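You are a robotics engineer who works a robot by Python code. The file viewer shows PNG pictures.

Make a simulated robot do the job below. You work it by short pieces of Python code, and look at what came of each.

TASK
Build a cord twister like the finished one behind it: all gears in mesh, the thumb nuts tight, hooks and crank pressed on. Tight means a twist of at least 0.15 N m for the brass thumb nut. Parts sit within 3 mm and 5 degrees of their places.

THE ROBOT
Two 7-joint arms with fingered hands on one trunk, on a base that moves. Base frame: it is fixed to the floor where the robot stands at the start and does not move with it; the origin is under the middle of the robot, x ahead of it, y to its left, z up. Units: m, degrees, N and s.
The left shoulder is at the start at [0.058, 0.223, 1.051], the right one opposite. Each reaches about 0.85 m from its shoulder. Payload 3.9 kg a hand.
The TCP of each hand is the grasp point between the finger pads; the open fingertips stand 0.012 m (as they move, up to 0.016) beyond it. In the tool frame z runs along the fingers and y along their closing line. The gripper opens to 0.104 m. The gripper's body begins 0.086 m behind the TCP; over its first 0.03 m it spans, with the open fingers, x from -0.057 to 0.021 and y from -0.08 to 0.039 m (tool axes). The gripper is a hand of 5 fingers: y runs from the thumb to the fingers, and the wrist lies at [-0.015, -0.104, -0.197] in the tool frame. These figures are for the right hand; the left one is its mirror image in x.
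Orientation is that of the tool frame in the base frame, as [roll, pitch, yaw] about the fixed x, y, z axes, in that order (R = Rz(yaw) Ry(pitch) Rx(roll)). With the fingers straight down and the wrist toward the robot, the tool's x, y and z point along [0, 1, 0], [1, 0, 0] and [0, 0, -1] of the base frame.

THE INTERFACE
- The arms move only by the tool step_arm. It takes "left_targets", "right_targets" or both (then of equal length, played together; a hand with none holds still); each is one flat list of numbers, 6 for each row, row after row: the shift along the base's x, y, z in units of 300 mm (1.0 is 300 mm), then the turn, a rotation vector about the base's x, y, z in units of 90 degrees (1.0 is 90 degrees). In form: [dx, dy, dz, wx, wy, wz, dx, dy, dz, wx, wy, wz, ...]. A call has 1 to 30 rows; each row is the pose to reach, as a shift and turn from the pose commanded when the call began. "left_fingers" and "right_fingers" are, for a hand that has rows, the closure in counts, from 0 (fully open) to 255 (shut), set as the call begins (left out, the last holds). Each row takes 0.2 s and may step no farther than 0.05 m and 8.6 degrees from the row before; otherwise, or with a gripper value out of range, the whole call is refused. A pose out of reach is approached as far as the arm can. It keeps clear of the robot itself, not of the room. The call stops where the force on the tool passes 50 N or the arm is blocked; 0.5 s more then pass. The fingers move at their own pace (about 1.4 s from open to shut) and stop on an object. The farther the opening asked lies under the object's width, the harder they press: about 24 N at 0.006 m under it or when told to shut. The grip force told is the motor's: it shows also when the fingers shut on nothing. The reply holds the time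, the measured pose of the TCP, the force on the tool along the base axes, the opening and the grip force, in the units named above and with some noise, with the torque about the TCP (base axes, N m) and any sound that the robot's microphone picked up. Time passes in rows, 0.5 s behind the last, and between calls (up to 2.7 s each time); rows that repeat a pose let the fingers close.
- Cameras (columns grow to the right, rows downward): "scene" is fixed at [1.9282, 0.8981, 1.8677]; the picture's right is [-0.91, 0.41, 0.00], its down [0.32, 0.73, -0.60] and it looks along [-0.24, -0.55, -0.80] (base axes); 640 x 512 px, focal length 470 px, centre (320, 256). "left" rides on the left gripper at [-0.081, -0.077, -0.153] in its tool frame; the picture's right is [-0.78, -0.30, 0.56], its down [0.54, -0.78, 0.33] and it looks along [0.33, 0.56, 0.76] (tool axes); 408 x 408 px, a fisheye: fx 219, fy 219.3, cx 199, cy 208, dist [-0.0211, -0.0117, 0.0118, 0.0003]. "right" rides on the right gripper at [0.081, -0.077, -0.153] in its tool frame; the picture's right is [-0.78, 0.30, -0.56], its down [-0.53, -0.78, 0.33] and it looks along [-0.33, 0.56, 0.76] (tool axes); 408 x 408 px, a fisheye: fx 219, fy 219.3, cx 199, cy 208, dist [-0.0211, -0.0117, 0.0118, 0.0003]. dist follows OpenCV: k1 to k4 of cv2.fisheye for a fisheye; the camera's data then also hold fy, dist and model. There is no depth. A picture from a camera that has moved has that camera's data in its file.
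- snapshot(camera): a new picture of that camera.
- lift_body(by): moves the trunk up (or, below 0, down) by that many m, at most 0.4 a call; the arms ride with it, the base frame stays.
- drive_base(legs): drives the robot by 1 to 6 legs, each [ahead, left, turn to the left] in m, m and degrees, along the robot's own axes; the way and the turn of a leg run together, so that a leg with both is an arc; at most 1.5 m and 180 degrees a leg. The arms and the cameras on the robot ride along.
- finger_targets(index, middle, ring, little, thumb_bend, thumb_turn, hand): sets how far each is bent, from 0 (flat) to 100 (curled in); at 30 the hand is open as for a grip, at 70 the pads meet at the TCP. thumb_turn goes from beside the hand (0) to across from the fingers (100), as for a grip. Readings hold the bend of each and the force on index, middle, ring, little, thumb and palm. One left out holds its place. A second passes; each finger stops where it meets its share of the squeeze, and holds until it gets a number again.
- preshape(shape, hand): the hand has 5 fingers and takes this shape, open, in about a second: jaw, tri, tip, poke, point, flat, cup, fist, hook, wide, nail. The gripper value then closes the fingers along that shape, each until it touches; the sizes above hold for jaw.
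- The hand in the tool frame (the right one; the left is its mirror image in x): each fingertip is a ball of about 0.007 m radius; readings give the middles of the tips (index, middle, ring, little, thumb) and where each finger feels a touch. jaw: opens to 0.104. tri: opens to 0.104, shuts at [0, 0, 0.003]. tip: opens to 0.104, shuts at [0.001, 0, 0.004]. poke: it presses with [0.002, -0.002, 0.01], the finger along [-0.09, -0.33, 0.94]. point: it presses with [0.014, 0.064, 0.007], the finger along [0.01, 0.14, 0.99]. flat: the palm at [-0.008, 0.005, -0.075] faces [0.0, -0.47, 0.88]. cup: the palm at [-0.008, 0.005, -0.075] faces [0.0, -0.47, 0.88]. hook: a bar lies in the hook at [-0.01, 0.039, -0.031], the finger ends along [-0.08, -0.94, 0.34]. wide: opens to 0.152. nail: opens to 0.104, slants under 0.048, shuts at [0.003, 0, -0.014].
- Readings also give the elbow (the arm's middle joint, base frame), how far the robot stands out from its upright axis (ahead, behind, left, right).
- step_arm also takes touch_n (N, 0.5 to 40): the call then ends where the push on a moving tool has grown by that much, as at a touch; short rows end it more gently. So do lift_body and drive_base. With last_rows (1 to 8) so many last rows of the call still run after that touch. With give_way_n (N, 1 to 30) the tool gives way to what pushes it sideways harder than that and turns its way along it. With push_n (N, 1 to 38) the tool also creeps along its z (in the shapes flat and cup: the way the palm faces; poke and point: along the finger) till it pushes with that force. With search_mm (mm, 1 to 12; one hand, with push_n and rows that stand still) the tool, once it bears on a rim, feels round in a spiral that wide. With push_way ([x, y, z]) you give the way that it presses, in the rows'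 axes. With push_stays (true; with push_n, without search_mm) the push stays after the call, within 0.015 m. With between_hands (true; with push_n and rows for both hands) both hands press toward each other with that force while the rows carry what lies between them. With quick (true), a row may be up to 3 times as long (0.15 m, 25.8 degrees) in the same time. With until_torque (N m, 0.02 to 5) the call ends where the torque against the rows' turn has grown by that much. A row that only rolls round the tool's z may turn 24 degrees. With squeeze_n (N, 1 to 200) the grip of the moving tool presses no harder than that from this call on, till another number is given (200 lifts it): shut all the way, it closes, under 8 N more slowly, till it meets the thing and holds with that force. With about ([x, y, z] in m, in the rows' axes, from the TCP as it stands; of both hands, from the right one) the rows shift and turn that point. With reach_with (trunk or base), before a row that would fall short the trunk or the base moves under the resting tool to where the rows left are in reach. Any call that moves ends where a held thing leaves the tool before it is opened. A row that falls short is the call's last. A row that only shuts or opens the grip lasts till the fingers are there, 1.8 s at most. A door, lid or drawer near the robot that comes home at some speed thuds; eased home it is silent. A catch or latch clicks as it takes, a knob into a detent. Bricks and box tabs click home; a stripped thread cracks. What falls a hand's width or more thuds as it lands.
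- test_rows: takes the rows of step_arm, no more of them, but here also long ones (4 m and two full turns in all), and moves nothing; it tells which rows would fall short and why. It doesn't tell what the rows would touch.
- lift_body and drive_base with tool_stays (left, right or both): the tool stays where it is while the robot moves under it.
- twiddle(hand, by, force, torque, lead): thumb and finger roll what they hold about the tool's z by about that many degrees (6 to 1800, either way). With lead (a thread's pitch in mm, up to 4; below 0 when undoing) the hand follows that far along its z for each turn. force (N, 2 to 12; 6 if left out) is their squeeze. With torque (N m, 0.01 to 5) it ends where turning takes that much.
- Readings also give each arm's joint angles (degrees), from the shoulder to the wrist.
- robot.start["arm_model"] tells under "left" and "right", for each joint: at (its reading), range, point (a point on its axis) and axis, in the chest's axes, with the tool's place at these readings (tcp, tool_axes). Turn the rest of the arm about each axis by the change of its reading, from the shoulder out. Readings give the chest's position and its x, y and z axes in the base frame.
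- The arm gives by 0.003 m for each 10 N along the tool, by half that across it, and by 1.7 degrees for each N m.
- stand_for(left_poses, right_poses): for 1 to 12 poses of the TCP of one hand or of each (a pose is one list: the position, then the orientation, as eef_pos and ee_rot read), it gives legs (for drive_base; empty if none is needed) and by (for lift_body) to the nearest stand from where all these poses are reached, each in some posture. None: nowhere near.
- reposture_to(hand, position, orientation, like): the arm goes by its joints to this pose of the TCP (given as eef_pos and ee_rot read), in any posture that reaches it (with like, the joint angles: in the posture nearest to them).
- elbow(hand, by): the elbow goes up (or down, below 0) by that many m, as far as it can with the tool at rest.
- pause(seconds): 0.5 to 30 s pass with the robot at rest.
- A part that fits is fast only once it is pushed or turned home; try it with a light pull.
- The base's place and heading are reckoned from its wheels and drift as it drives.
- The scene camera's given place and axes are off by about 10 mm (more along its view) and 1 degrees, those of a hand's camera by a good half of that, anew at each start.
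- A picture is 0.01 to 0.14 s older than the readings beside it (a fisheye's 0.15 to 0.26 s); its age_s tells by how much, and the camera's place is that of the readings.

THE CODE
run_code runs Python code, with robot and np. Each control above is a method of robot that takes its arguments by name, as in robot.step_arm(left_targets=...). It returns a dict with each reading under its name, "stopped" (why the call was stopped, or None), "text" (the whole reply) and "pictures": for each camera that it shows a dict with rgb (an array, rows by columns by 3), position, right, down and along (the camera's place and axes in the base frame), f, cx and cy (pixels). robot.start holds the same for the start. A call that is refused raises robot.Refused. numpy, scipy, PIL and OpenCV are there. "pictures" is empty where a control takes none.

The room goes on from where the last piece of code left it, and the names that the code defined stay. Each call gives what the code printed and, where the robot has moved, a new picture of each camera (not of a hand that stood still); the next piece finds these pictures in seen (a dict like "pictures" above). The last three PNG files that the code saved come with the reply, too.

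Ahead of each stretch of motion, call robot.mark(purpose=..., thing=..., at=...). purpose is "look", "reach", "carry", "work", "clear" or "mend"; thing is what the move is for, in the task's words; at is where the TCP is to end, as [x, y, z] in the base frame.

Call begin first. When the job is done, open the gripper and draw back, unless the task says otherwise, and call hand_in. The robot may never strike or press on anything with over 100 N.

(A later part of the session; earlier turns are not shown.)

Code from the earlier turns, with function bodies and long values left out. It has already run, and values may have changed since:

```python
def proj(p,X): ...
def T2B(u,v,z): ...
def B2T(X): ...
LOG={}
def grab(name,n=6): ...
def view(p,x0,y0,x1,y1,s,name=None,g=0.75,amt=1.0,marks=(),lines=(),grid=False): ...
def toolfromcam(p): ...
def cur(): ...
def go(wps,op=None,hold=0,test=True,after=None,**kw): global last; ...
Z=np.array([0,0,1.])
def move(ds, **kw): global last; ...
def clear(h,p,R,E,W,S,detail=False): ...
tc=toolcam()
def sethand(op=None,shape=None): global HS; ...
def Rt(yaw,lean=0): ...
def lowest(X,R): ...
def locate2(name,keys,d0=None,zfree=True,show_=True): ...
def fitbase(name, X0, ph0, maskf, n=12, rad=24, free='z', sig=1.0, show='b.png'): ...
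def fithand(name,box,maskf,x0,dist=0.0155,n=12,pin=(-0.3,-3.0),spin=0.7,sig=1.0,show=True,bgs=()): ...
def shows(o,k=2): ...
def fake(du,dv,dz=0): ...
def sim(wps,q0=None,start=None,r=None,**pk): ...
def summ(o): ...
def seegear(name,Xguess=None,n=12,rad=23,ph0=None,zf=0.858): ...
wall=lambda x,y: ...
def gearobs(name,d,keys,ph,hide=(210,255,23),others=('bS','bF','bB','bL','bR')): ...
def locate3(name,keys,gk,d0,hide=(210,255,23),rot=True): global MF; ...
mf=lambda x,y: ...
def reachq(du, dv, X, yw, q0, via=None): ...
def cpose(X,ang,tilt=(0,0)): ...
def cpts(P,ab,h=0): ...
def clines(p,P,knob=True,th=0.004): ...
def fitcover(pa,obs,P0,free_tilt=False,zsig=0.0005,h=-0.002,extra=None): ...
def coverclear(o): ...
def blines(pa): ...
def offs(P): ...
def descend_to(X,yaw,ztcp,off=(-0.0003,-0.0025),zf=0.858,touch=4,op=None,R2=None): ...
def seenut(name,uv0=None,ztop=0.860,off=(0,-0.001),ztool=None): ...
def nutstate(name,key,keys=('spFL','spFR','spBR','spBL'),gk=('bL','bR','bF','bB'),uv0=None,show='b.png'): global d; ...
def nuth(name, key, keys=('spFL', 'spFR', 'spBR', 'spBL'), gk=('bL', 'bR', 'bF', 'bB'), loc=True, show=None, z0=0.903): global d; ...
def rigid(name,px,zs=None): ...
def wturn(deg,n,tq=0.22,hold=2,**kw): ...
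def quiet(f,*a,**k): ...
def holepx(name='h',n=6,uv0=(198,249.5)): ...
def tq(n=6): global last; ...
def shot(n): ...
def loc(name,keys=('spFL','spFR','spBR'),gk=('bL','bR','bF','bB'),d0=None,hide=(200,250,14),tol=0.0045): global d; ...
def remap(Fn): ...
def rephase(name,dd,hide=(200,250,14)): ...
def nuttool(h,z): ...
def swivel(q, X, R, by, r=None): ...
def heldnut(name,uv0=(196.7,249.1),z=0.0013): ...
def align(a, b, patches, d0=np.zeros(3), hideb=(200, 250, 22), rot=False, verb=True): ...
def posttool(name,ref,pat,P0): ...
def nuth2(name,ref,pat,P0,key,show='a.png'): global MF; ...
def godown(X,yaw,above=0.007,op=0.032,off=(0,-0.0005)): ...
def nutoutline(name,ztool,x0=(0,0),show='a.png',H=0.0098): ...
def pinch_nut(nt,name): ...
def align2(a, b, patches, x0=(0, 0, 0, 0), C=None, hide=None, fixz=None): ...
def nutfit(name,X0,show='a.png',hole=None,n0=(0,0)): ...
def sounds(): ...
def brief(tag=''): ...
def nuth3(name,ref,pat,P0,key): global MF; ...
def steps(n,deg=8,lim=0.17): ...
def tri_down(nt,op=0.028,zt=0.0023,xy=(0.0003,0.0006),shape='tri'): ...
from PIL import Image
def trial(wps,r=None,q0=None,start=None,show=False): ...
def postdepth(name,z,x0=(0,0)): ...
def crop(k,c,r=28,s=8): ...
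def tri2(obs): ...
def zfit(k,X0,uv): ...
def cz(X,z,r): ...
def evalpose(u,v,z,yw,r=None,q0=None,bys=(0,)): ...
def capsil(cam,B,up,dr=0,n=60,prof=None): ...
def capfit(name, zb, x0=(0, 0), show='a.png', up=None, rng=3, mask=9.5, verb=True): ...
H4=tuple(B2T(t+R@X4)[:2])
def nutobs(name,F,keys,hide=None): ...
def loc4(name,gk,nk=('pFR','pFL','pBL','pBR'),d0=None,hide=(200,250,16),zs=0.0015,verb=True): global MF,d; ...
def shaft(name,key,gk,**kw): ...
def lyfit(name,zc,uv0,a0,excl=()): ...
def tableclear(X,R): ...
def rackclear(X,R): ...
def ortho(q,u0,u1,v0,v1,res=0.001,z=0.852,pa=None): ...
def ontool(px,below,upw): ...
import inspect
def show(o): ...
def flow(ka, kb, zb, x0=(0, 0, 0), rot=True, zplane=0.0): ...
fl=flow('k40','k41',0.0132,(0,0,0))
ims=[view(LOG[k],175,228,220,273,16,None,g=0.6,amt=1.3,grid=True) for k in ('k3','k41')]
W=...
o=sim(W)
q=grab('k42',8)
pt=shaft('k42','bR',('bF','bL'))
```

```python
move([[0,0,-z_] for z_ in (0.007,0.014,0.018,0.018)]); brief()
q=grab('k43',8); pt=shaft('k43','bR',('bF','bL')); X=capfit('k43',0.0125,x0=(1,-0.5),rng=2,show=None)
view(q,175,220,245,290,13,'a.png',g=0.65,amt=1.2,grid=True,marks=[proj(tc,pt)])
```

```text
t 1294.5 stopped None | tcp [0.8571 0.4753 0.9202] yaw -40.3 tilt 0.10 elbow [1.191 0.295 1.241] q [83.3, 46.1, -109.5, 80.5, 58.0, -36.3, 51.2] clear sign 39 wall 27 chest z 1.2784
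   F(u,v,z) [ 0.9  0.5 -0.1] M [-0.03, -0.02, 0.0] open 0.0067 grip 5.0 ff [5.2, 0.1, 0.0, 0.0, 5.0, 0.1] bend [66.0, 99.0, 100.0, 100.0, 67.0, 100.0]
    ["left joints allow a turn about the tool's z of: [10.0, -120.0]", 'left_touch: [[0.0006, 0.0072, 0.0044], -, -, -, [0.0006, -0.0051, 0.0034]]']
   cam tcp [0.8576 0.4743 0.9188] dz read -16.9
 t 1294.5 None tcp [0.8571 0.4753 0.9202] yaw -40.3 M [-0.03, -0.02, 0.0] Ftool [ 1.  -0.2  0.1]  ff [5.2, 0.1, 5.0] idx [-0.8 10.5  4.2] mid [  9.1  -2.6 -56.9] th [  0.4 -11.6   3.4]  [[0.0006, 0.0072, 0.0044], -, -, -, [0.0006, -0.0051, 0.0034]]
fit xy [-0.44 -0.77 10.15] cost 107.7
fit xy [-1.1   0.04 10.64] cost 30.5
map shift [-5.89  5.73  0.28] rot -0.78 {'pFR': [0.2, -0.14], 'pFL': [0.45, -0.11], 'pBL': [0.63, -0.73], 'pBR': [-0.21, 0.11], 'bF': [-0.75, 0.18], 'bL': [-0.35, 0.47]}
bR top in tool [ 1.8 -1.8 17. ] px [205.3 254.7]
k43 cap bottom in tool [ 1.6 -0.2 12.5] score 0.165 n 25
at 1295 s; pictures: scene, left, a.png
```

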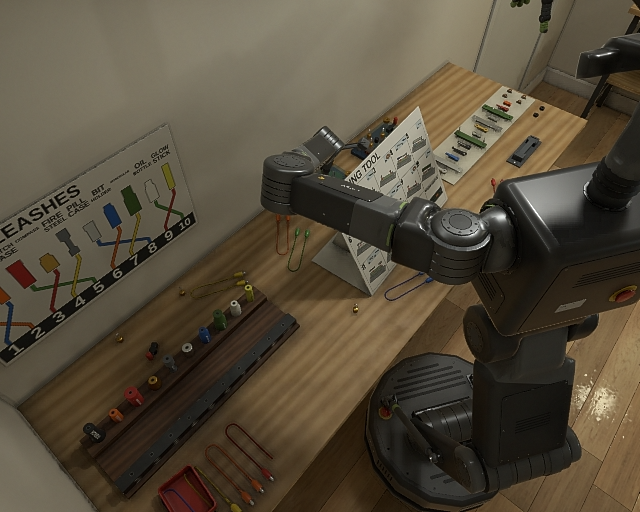

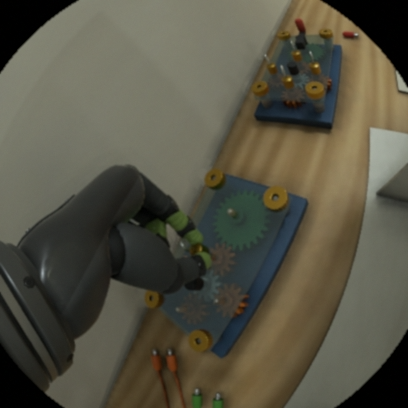

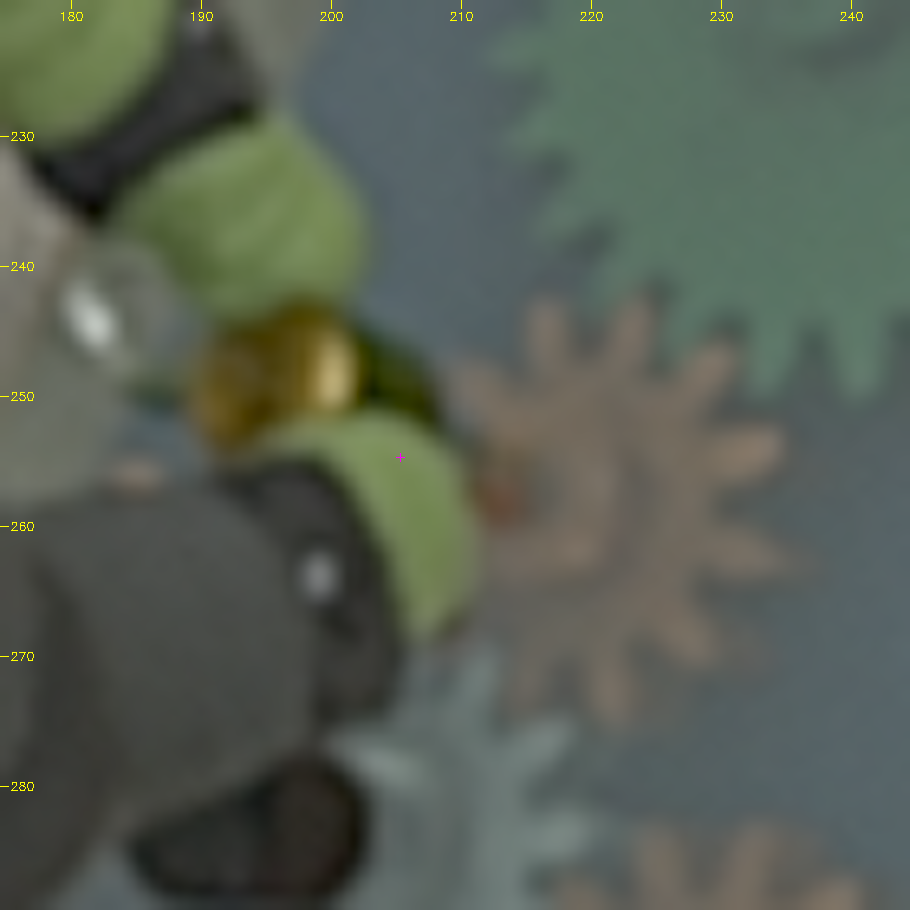

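```python
t,R=cur(); lat=R@np.array([0,-0.0011,0])
move([lat-Z*z_ for z_ in (0.002,0.004,0.006,0.008,0.010,0.011,0.012,0.013,0.014)],touch_n=2.5); brief()
q=grab('k44',8); pt=shaft('k44','bR',('bF','bL')); X=capfit('k44',0.0125,x0=(1,-0.5),rng=2,show=None)
view(q,175,220,245,290,13,'a.png',g=0.65,amt=1.2,grid=True,marks=[proj(tc,pt)])
```

```text
t 1297.0 stopped stopped in row 9 (left hand): the force on the tool changed by as much as was asked; the commanded pose now lies on the row's line, as far along as the tool got | tcp [0.8566 0.4738 0.9076] yaw -40.3 tilt 0.14 elbow [1.186 0.295 1.238] q [81.7, 45.7, -109.2, 79.7, 56.5, -35.6, 52.2] clear sign 41 wall 28 chest z 1.2784
   F(u,v,z) [-0.2  1.3 -0.4] M [-0.02, 0.0, 0.01] open 0.0048 grip 5.6 ff [5.1, 0.0, 0.0, 0.0, 5.0, 0.1] bend [67.0, 100.0, 100.0, 100.0, 68.0, 100.0]
    ["left joints allow a turn about the tool's z of: [10.0, -110.0]", 'heard: snap', "stopped in row 9 (left hand): the force on the tool changed by as much as was asked; the commanded pose now lies on the row's line, as far along as the tool got", 'left_touch: [[-0.0007, 0.0063, 0.0046], -, -, -, [0.0011, -0.006, 0.0042]]']
   cam tcp [0.8579 0.4736 0.906 ] dz read -12.6
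 t 1297.0 stopped in row 9 (left hand): the force on the tool changed by as much as was asked; the commanded pose now lies on the row's line, as far along as the tool got tcp [0.8566 0.4738 0.9076] yaw -40.3 M [-0.02, 0.0, 0.01] Ftool [0.7 1.1 0.4]  ff [5.1, 0.0, 5.0] idx [-1.5  9.8  3.9] mid [  9.1  -2.6 -56.9] th [ -1. -13.   3.]  [[-0.0007, 0.0063, 0.0046], -, -, -, [0.0011, -0.006, 0.0042]]
   !! ['heard: snap']
fit xy [-0.   -0.56 10.53] cost 125.9
fit xy [-0.62  0.53 12.26] cost 23.8
map shift [-6.99  6.53  0.2 ] rot -0.95 {'pFR': [0.26, -0.07], 'pFL': [0.24, -0.1], 'pBL': [0.2, -0.27], 'pBR': [-0.37, 0.07], 'bF': [-0.61, 0.06], 'bL': [-0.08, 0.39]}
bR top in tool [1.7 0.2 4.4] px [196.9 250.2]
k44 cap bottom in tool [ 1.3 -0.8 12.5] score 0.129 n 27
at 1297 s; pictures: scene, left, a.png
```

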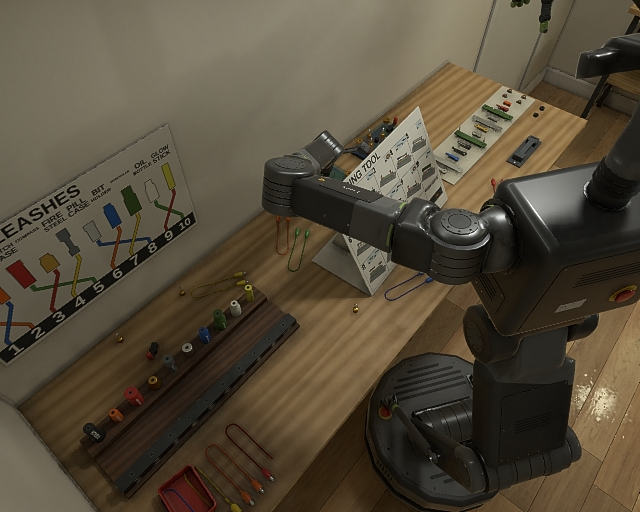

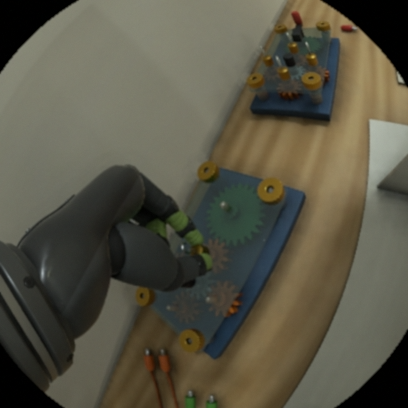

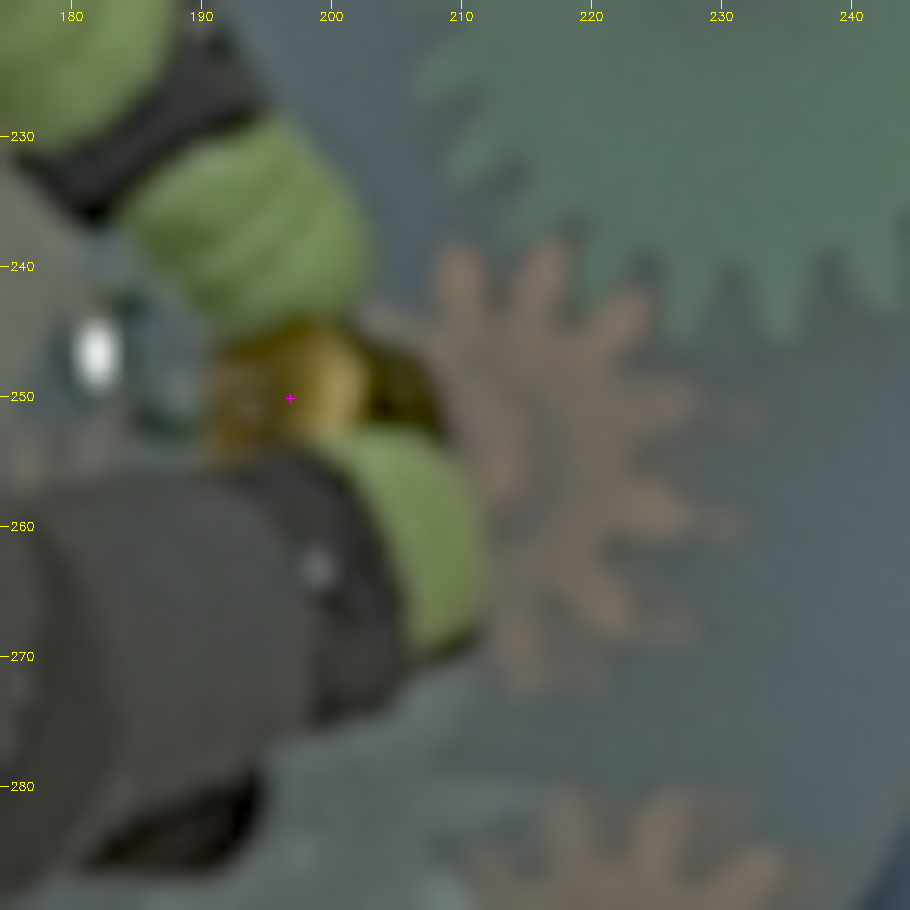

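```python
robot.mark(purpose='work',thing='hook',at=[float(x) for x in cur()[0]+Z*0.001])
move([Z*z_ for z_ in (0.0007,0.0014,0.002,0.002,0.002)],touch_n=2.5); brief()
q=grab('k45',8); pt=shaft('k45','bR',('bF','bL')); X=capfit('k45',0.0125,x0=(1,-0.5),rng=2,show=None)
ims=[view(LOG[k],175,228,220,273,16,None,g=0.6,amt=1.3,grid=True) for k in ('k44','k45')]
Image.fromarray(np.hstack(ims)).save('b.png')
```

```text
t 1298.4 stopped stopped in row 4 (left hand): the force on the tool changed by as much as was asked; the commanded pose now lies on the row's line, as far along as the tool got | tcp [0.8581 0.4738 0.9074] yaw -40.3 tilt 0.10 elbow [1.189 0.295 1.24 ] q [81.7, 45.8, -109.1, 79.8, 56.5, -35.6, 52.1] clear sign 41 wall 29 chest z 1.2784
   F(u,v,z) [-0.4  0.1 -2.1] M [-0.02, 0.02, -0.01] open 0.0063 grip 5.1 ff [5.3, 0.1, 0.0, 0.0, 5.4, 0.0] bend [67.0, 99.0, 100.0, 100.0, 68.0, 100.0]
    ["left joints allow a turn about the tool's z of: [10.0, -120.0]", "stopped in row 4 (left hand): the force on the tool changed by as much as was asked; the commanded pose now lies on the row's line, as far along as the tool got", 'left_touch: [[0.0004, 0.0059, 0.0036], -, -, -, [-0.0002, -0.0068, 0.002]]']
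   cam tcp [0.8575 0.4742 0.9077] dz read -0.2
 t 1298.4 stopped in row 4 (left hand): the force on the tool changed by as much as was asked; the commanded pose now lies on the row's line, as far along as the tool got tcp [0.8581 0.4738 0.9074] yaw -40.3 M [-0.02, 0.02, -0.01] Ftool [-0.2  0.3  2.1]  ff [5.3, 0.1, 5.4] idx [-1.5  9.8  3.9] mid [  7.9  -3.4 -56.5] th [ -1.2 -11.    3. ]  [[0.0004, 0.0059, 0.0036], -, -, -, [-0.0002, -0.0068, 0.002]]
fit xy [-0.2  -0.5  10.16] cost 114.3
fit xy [-0.69  0.63 12.47] cost 30.6
map shift [-7.44  6.76  0.8 ] rot -0.89 {'pFR': [0.14, -0.03], 'pFL': [0.28, -0.12], 'pBL': [0.25, -0.42], 'pBR': [-0.38, -0.04], 'bF': [-0.66, 0.19], 'bL': [-0.03, 0.46]}
bR top in tool [ 1.5 -0.1  5.3] px [197.9 250.6]
k45 cap bottom in tool [ 1.3 -0.7 12.5] score 0.140 n 23
at 1298 s; pictures: scene, b.png
```

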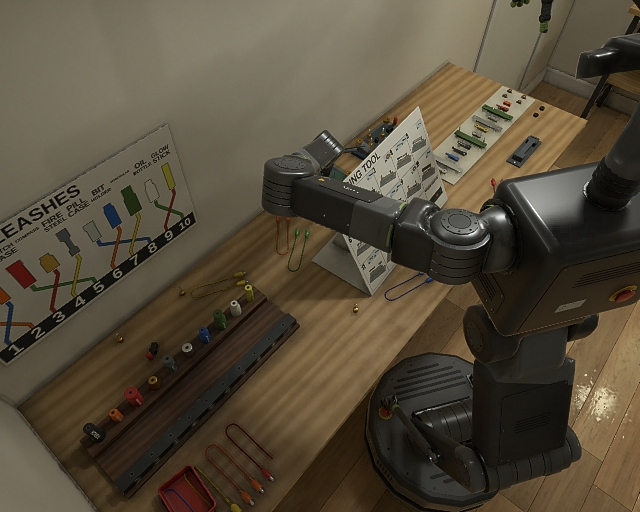

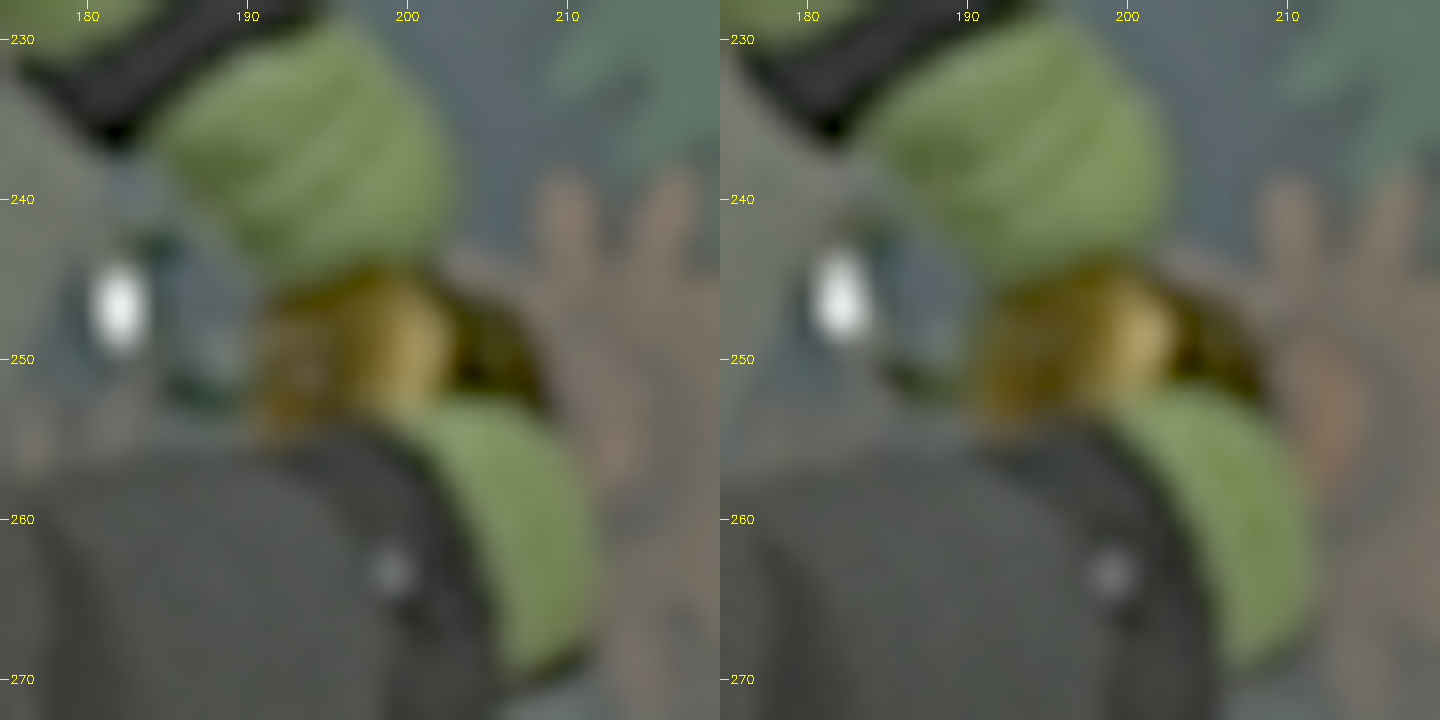

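```python
sethand(0.026); t,R=cur()
W=[(t+Z*0.05,R),(T2B(1.05,0.46,0.98),Rt(-60)),(T2B(1.205,0.385,0.98),Rt(-88)),(T2B(1.228,0.22,0.975),Rt(-100)),(T2B(1.135,0.155,0.935),Rt(-100))]
o=sim(W); print(len(o),summ(o)); show(o)
for yw in (-85,-100,-110,-120):
    W[-1]=(T2B(1.135,0.155,0.935),Rt(yw)); W[-2]=(T2B(1.228,0.22,0.975),Rt(yw))
    o=sim(W+[(T2B(1.125,0.152,0.863),Rt(yw))]); print(yw,len(o),summ(o)); show(o[-4:])
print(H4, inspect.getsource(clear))
```

```text
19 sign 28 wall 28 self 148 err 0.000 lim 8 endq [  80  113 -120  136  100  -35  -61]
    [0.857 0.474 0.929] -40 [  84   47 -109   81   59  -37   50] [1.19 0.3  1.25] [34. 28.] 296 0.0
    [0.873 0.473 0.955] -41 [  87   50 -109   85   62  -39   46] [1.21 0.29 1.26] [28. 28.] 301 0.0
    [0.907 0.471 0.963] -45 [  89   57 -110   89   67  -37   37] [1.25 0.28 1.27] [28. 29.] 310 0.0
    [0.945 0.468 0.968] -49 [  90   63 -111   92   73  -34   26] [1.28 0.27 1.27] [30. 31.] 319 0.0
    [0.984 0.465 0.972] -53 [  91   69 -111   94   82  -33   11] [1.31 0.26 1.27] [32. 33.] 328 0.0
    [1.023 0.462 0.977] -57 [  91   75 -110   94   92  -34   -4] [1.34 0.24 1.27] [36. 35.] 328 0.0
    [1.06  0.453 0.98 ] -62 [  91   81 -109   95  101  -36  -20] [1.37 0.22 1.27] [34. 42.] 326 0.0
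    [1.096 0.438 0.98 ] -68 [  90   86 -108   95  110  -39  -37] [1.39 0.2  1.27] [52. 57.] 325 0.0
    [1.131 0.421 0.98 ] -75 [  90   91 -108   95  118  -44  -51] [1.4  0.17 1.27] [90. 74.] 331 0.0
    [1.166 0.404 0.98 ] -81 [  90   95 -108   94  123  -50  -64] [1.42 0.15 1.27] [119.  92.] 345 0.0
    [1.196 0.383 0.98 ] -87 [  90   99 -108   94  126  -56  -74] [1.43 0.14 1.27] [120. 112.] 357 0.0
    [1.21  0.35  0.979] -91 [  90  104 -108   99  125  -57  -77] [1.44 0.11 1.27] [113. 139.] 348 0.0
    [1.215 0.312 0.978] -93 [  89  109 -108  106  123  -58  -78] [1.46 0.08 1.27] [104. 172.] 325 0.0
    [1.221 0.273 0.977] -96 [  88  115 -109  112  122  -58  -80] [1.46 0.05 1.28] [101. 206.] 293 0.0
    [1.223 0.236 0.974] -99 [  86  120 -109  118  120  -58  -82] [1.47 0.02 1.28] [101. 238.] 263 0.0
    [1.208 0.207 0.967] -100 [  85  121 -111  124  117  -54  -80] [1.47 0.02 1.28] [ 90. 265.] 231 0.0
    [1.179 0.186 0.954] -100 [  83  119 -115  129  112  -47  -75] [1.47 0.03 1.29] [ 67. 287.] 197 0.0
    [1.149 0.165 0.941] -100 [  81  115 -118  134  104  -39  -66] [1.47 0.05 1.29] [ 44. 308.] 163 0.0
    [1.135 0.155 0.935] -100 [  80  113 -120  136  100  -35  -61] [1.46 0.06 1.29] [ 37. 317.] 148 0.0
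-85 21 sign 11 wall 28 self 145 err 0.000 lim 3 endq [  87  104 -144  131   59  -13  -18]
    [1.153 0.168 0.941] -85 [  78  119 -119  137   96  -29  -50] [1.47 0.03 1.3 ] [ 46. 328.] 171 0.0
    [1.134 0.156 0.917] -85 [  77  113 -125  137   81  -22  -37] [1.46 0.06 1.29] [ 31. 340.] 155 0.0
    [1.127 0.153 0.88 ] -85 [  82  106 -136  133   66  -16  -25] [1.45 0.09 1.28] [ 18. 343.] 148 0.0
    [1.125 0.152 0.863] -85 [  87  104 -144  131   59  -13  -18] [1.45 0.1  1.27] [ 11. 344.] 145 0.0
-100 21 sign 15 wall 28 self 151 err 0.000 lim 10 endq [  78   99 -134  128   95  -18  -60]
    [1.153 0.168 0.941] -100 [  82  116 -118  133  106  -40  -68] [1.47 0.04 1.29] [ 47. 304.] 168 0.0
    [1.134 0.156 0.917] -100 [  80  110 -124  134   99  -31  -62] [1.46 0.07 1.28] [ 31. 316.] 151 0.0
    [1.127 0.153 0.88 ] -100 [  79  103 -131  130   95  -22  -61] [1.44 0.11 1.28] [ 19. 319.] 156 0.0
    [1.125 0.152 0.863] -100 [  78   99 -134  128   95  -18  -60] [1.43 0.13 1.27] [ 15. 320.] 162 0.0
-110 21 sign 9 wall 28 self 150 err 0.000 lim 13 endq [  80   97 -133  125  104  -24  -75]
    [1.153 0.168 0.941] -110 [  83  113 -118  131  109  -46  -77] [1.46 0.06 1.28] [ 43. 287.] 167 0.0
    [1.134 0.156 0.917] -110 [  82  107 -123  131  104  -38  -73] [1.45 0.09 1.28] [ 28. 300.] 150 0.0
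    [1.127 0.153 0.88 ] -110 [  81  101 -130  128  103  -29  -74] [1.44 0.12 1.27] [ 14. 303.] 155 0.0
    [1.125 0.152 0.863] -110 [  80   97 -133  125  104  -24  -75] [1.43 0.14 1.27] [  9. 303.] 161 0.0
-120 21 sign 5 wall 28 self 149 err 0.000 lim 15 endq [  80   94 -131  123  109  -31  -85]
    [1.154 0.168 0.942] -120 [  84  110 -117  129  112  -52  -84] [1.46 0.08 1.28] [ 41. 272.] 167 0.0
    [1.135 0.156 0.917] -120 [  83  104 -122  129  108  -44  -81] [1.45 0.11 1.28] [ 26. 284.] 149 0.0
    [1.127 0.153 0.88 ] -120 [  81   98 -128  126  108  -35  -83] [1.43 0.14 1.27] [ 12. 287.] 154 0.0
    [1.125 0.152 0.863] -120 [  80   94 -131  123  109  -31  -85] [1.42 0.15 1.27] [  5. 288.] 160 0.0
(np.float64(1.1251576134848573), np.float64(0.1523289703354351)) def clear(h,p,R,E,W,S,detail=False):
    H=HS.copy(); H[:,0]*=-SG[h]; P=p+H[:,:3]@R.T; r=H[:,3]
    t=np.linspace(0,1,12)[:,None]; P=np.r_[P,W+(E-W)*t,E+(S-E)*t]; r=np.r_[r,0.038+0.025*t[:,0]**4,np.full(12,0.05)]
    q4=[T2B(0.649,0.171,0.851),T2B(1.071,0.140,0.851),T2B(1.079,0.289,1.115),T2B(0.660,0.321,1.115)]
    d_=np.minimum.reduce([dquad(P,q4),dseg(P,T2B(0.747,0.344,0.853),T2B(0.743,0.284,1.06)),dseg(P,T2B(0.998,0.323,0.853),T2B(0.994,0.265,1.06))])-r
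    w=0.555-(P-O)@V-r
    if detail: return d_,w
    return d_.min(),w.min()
at 1298 s; pictures: none, as the robot has not moved
```

```python
robot.mark(purpose='clear',thing='hook',at=[float(x) for x in t+Z*0.05])
move([[0,0,-0.0005]],op=0.026); brief()
q=grab('k46',8); view(q,170,215,250,295,11,'a.png',g=0.65,amt=1.2,grid=True)
```

```text
t 1300.8 stopped None | tcp [0.8581 0.4743 0.9091] yaw -40.3 tilt 0.10 elbow [1.189 0.295 1.24 ] q [81.8, 45.8, -109.0, 79.9, 56.7, -35.7, 51.9] clear sign 42 wall 28 chest z 1.2784
   F(u,v,z) [0.2 0.1 0.1] M [0.02, -0.01, 0.0] open 0.0244 grip 0.0 ff [0.1, 0.0, 0.0, 0.1, 0.0, 0.0] bend [59.0, 93.0, 95.0, 96.0, 61.0, 100.0]
    ["left joints allow a turn about the tool's z of: [10.0, -110.0]"]
   cam tcp [0.8581 0.4735 0.9075] dz read 1.7
 t 1300.8 None tcp [0.8581 0.4743 0.9091] yaw -40.3 M [0.02, -0.01, 0.0] Ftool [ 0.2 -0.1 -0.1]  ff [0.1, 0.0, 0.0] idx [-0.2 19.1  3.8] mid [  9.5  -4.7 -47.4] th [  0.  -20.5   3. ]
at 1301 s; pictures: scene, left, a.png
```

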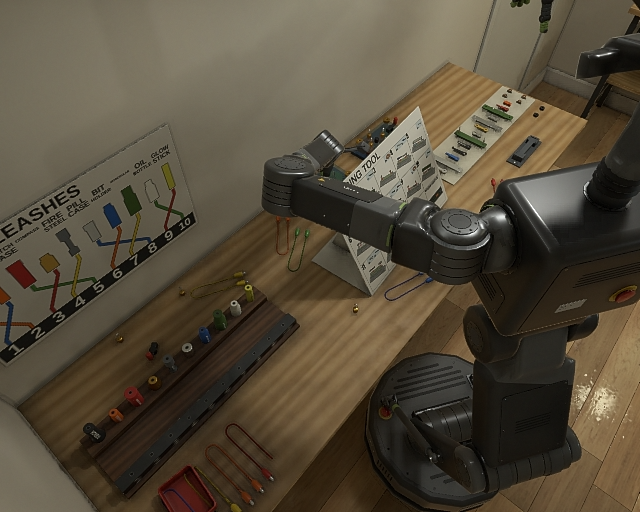

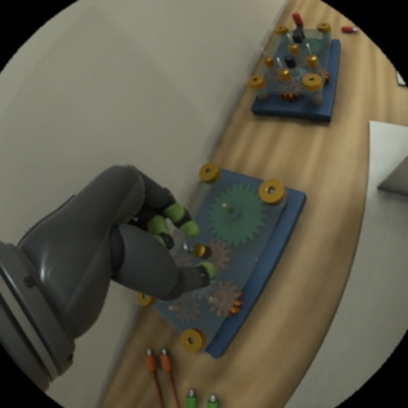

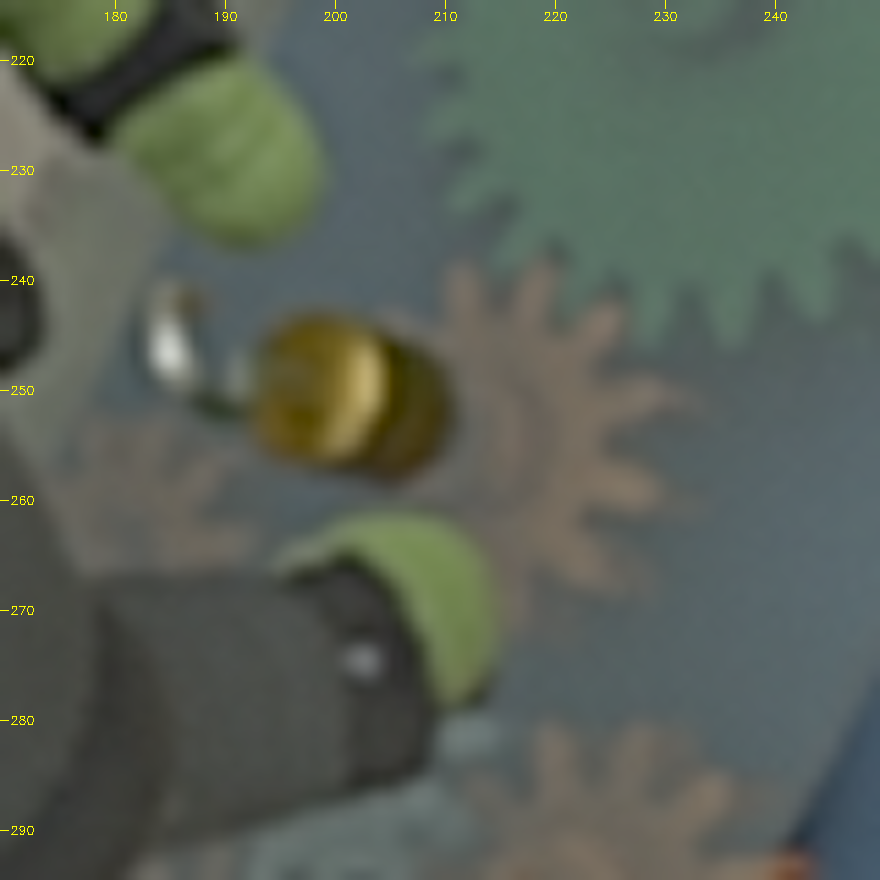

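```python
pt=shaft('k46','bR',('bF','bL'))
for zb in (0.012,0.013,0.014,0.015): 
    X=capfit('k46',zb,x0=(0,-0.5),rng=2,show=None,verb=False); print(zb,np.round(X*1e3,1),'bottom z %.4f'%(0.9015-(zb-pt[2])),'off',np.round((X-pt)[:2]*1e3,1))
t,R=cur()
W=[(t+Z*0.055,R),(T2B(1.05,0.46,0.98),Rt(-60)),(T2B(1.205,0.385,0.98),Rt(-88)),(T2B(1.225,0.22,0.975),Rt(-100)),(T2B(1.135,0.155,0.925),Rt(-100))]
print(summ(sim(W)))
robot.mark(purpose='reach',thing='hook',at=[float(x) for x in T2B(1.125,0.152,0.863)])
go(W,hold=1); brief()
q=grab('m0',8); zb=q['tcp'][2]-0.85; x0=(q['R'].T@(T2B(*H4,0.85)-q['tcp']))[:2]*1e3; X=capfit('m0',zb,x0=x0,rng=7); print(zb,np.round(B2T(q['tcp']+q['R']@X),4))
```

```text
fit xy [-0.24 -0.68 10.21] cost 126.3
fit xy [-0.18 -1.32 13.24] cost 58.4
map shift [-7.11  5.81 -1.1 ] rot -0.55 {'pFR': [0.44, -0.06], 'pFL': [1.07, -0.02], 'pBR': [-0.26, 0.16], 'bF': [-0.13, 0.19], 'bL': [-0.49, -0.61]}
bR top in tool [ 1.1 -0.   7.1] px [199.3 250.7]
0.012 [-1.  -1.4 12. ] bottom z 0.8966 off [-2.2 -1.4]
0.013 [-0.6 -0.9 13. ] bottom z 0.8956 off [-1.7 -0.9]
0.014 [-0.  -0.5 14. ] bottom z 0.8946 off [-1.2 -0.5]
0.015 [ 0.4 -0.  15. ] bottom z 0.8936 off [-0.7 -0. ]
sign 27 wall 29 self 149 err 0.000 lim 9 endq [  80  111 -122  135   99  -33  -62]
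t 1306.0 stopped None | tcp [1.133  0.1569 0.9261] yaw -100.0 tilt 0.28 elbow [1.459 0.069 1.286] q [79.1, 111.3, -120.6, 135.1, 99.0, -32.9, -61.1] clear sign 32 wall 316 chest z 1.2758
   F(u,v,z) [ 0.6  0.3 -0.3] M [-0.01, 0.01, -0.01] open 0.0244 grip 0.0 ff [0.0, 0.0, 0.0, 0.0, 0.0, 0.1] bend [59.0, 93.0, 95.0, 96.0, 61.0, 100.0]
    ["left joints allow a turn about the tool's z of: [180.0, -30.0]"]
   cam tcp [1.1341 0.1549 0.9257] yaw -99.9 z axis [ 0.0022 -0.003  -1.    ]
 t 1306.0 None tcp [1.133  0.1569 0.9261] yaw -100.0 M [-0.01, 0.01, -0.01] Ftool [ 0.2 -0.7  0.3]  ff [0.0, 0.0, 0.0] idx [-0.2 19.1  3.8] mid [  9.5  -4.7 -47.4] th [  0.  -20.5   3. ] 
m0 cap bottom in tool [-2.   9.1 76.1] score 0.105 n 60
0.07610000000000006 [1.1242 0.1535 0.85  ]
at 1306 s; pictures: scene, left, a.png
```

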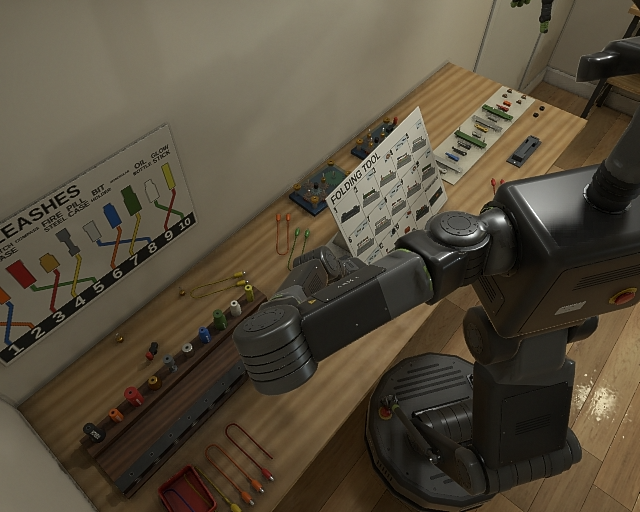

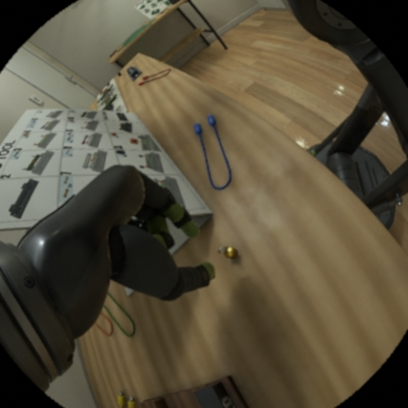

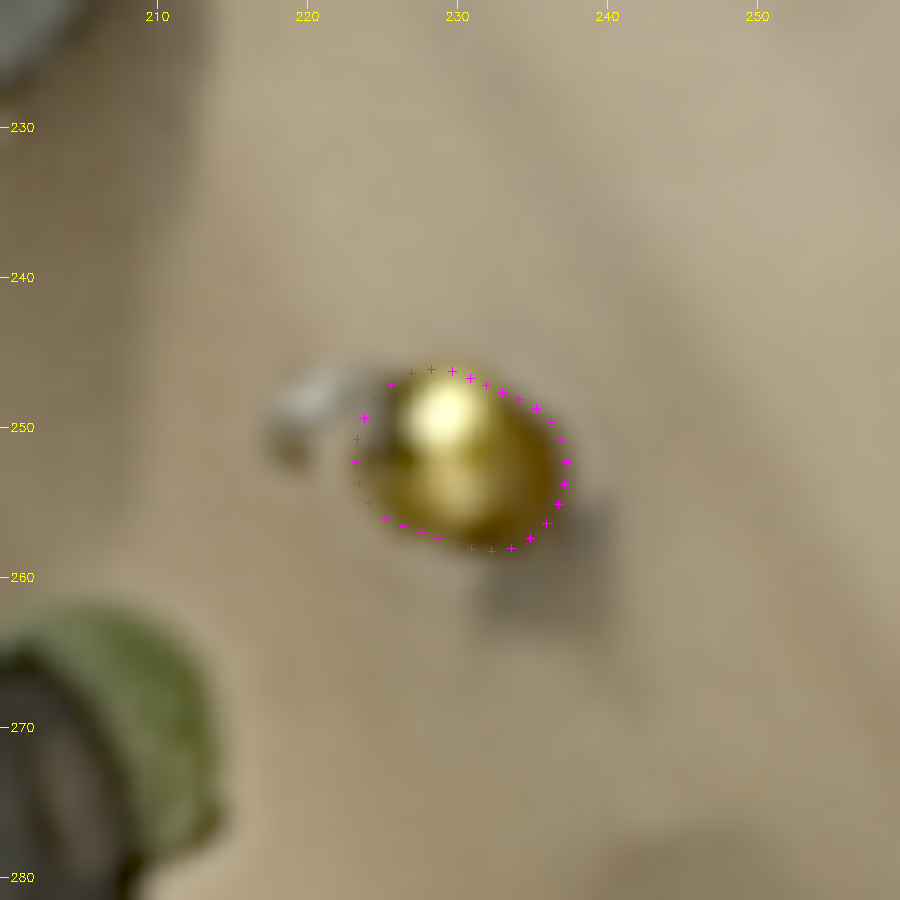

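```python
def descend(q,X,zt,off=(-0.0003,-0.0004),**kw):
    # X: cap bottom in the tool frame; bring it to (off, zt below the TCP along the vertical)
    R=q['R']; P=R@X; upw=R.T@Z; o=np.array([off[0],off[1],0.]); dl=P+Z*zt-R@o; lat=dl*[1,1,0]; print('shift',np.round(dl*1e3,1))
    return move([lat*a+Z*dl[2]*b for a,b in ((0.35,0.1),(0.8,0.32),(1,0.58),(1,0.8),(1,0.94),(1,1),(1,1))],**kw)
descend(q,X,0.015); brief()
q=grab('m1',8); zb=(q['tcp'][2]+toolfromcam(q)[0][2])/2-0.85; X=capfit('m1',zb,rng=4); print(zb,np.round(B2T(q['tcp']+q['R']@X),4))
```

```text
shift [ -9.8  -0.3 -61.1]
t 1307.5 stopped None | tcp [1.1243 0.1526 0.8656] yaw -99.9 tilt 0.28 elbow [1.43  0.138 1.281] q [69.2, 98.0, -125.5, 127.8, 95.7, -15.7, -60.3] clear sign 15 wall 320 chest z 1.2801
   F(u,v,z) [-0.3 -0.5 -0.6] M [0.01, -0.01, 0.01] open 0.0244 grip 0.0 ff [0.1, 0.0, 0.0, 0.0, 0.0, 0.1] bend [59.0, 93.0, 95.0, 96.0, 61.0, 100.0]
    ["left joints allow a turn about the tool's z of: [220.0, 0.0]"]
   cam tcp [1.1256 0.1517 0.8644] dz read -60.5
 t 1307.5 None tcp [1.1243 0.1526 0.8656] yaw -99.9 M [0.01, -0.01, 0.01] Ftool [-0.5  0.4  0.6]  ff [0.1, 0.0, 0.0] idx [-0.2 19.1  3.8] mid [  9.5  -4.7 -47.4] th [  0.  -20.5   3. ] 
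m1 cap bottom in tool [-3.2 -1.2 15. ] score 0.107 n 60
0.015009001175762982 [1.1259 0.1496 0.8506]
at 1308 s; pictures: scene, left, a.png
```

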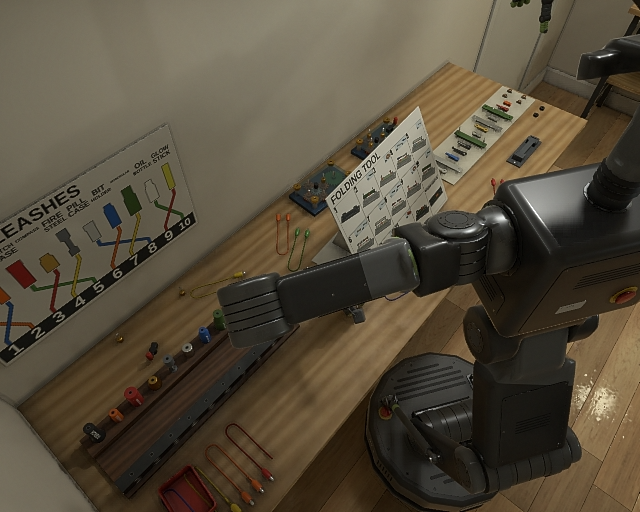

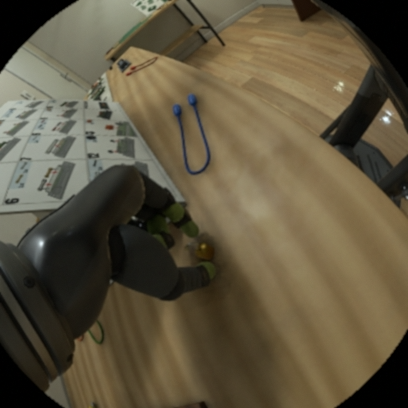

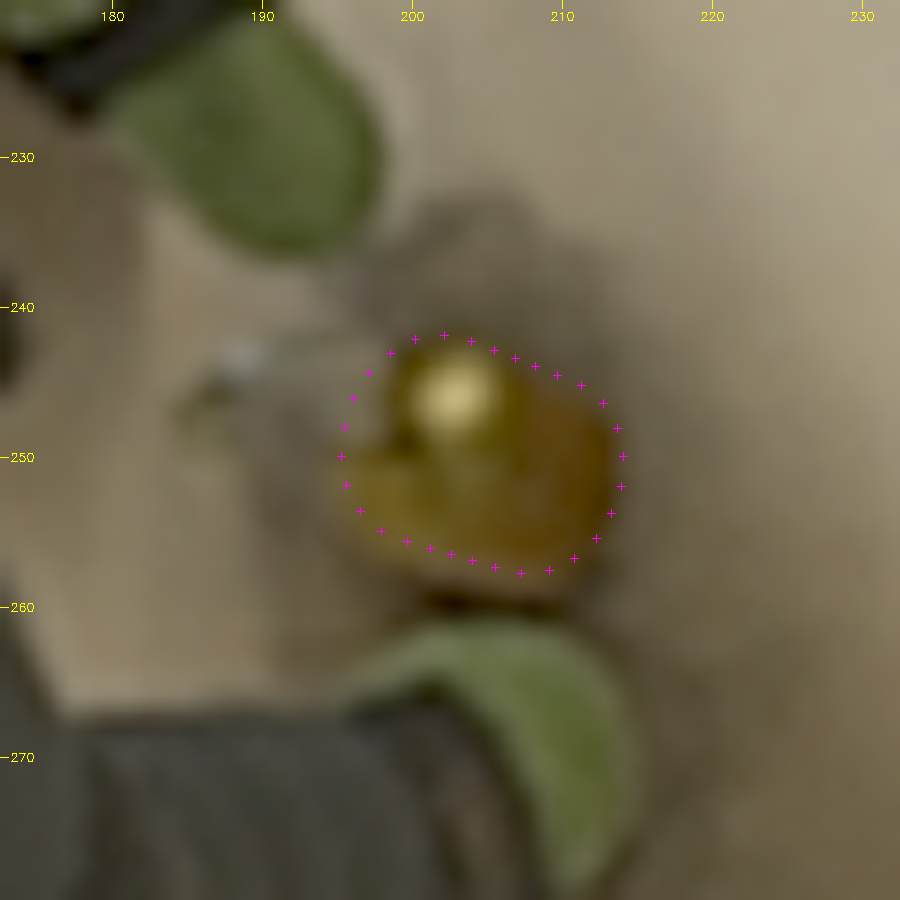

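```python
def nudge(q,X,zt,off=(-0.0003,-0.0004),n=2,**kw):
    R=q['R']; dl=R@X+Z*zt-R@np.array([off[0],off[1],0.]); print('nudge',np.round(dl*1e3,1)); return move([dl]*n,**kw)
nudge(q,X,0.0133); 
q=grab('m2',8); zb=(q['tcp'][2]+toolfromcam(q)[0][2])/2-0.85; X=capfit('m2',zb,rng=3); print(zb)
if abs(X[0]+0.0003)<0.0011 and abs(X[1])<0.002 and 0.0115<zb<0.0142:
    move([[0,0,0]]*3,left_fingers=255,squeeze_n=5); brief()
    q=grab('m3',8); zb=(q['tcp'][2]+toolfromcam(q)[0][2])/2-0.85; X=capfit('m3',zb,rng=3); print(zb)
```

```text
nudge [ 0.2  3.  -1.7]
t 1308.1 stopped None | tcp [1.1255 0.1493 0.8641] yaw -99.9 tilt 0.28 elbow [1.43  0.138 1.281] q [68.8, 98.0, -125.8, 127.9, 95.0, -15.0, -60.0] clear sign 17 wall 324 chest z 1.2801
   F(u,v,z) [-0.4  0.2 -0.6] M [0.03, 0.0, -0.02] open 0.0244 grip 0.0 ff [0.0, 0.0, 0.0, 0.1, 0.0, 0.0] bend [59.0, 93.0, 95.0, 96.0, 61.0, 100.0]
    ["left joints allow a turn about the tool's z of: [220.0, 0.0]"]
   cam tcp [1.1262 0.1492 0.8625] dz read -1.5
m2 cap bottom in tool [ 0.1  0.3 13.3] score 0.094 n 60
0.01332101039626854
t 1309.8 stopped None | tcp [1.1255 0.1492 0.8641] yaw -99.9 tilt 0.28 elbow [1.43  0.138 1.281] q [68.8, 98.0, -125.8, 127.9, 95.0, -15.0, -60.0] clear sign 17 wall 324 chest z 1.2801
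   F(u,v,z) [-0.6 -0.2 -0.2] M [-0.01, 0.01, -0.02] open 0.0032 grip 4.8 ff [5.9, 0.0, 0.0, 0.0, 5.7, 0.0] bend [65.0, 97.0, 99.0, 100.0, 69.0, 100.0]
    ["left joints allow a turn about the tool's z of: [220.0, 0.0]", 'left_mean force: [-0.02, 0.16, -0.08]', 'left_touch: [[0.0, 0.0066, 0.0037], -, -, -, [0.0004, -0.0067, 0.0036]]']
   cam tcp [1.1263 0.1493 0.8626] dz read 0.0
 t 1309.8 None tcp [1.1255 0.1492 0.8641] yaw -99.9 M [-0.01, 0.01, -0.02] Ftool [-0.1  0.6  0.2] [-0.2 -0.   0.1] ff [5.9, 0.0, 5.7] idx [-0.7 10.7  4.1] mid [  9.   -2.5 -53.8] th [  0.6 -10.9   3.8]  [[0.0, 0.0066, 0.0037], -, -, -, [0.0004, -0.0067, 0.0036]]
m3 cap bottom in tool [ 2.1  0.5 13.4] score 0.104 n 24
0.013356009317837425
at 1310 s; pictures: scene, left, a.png
```

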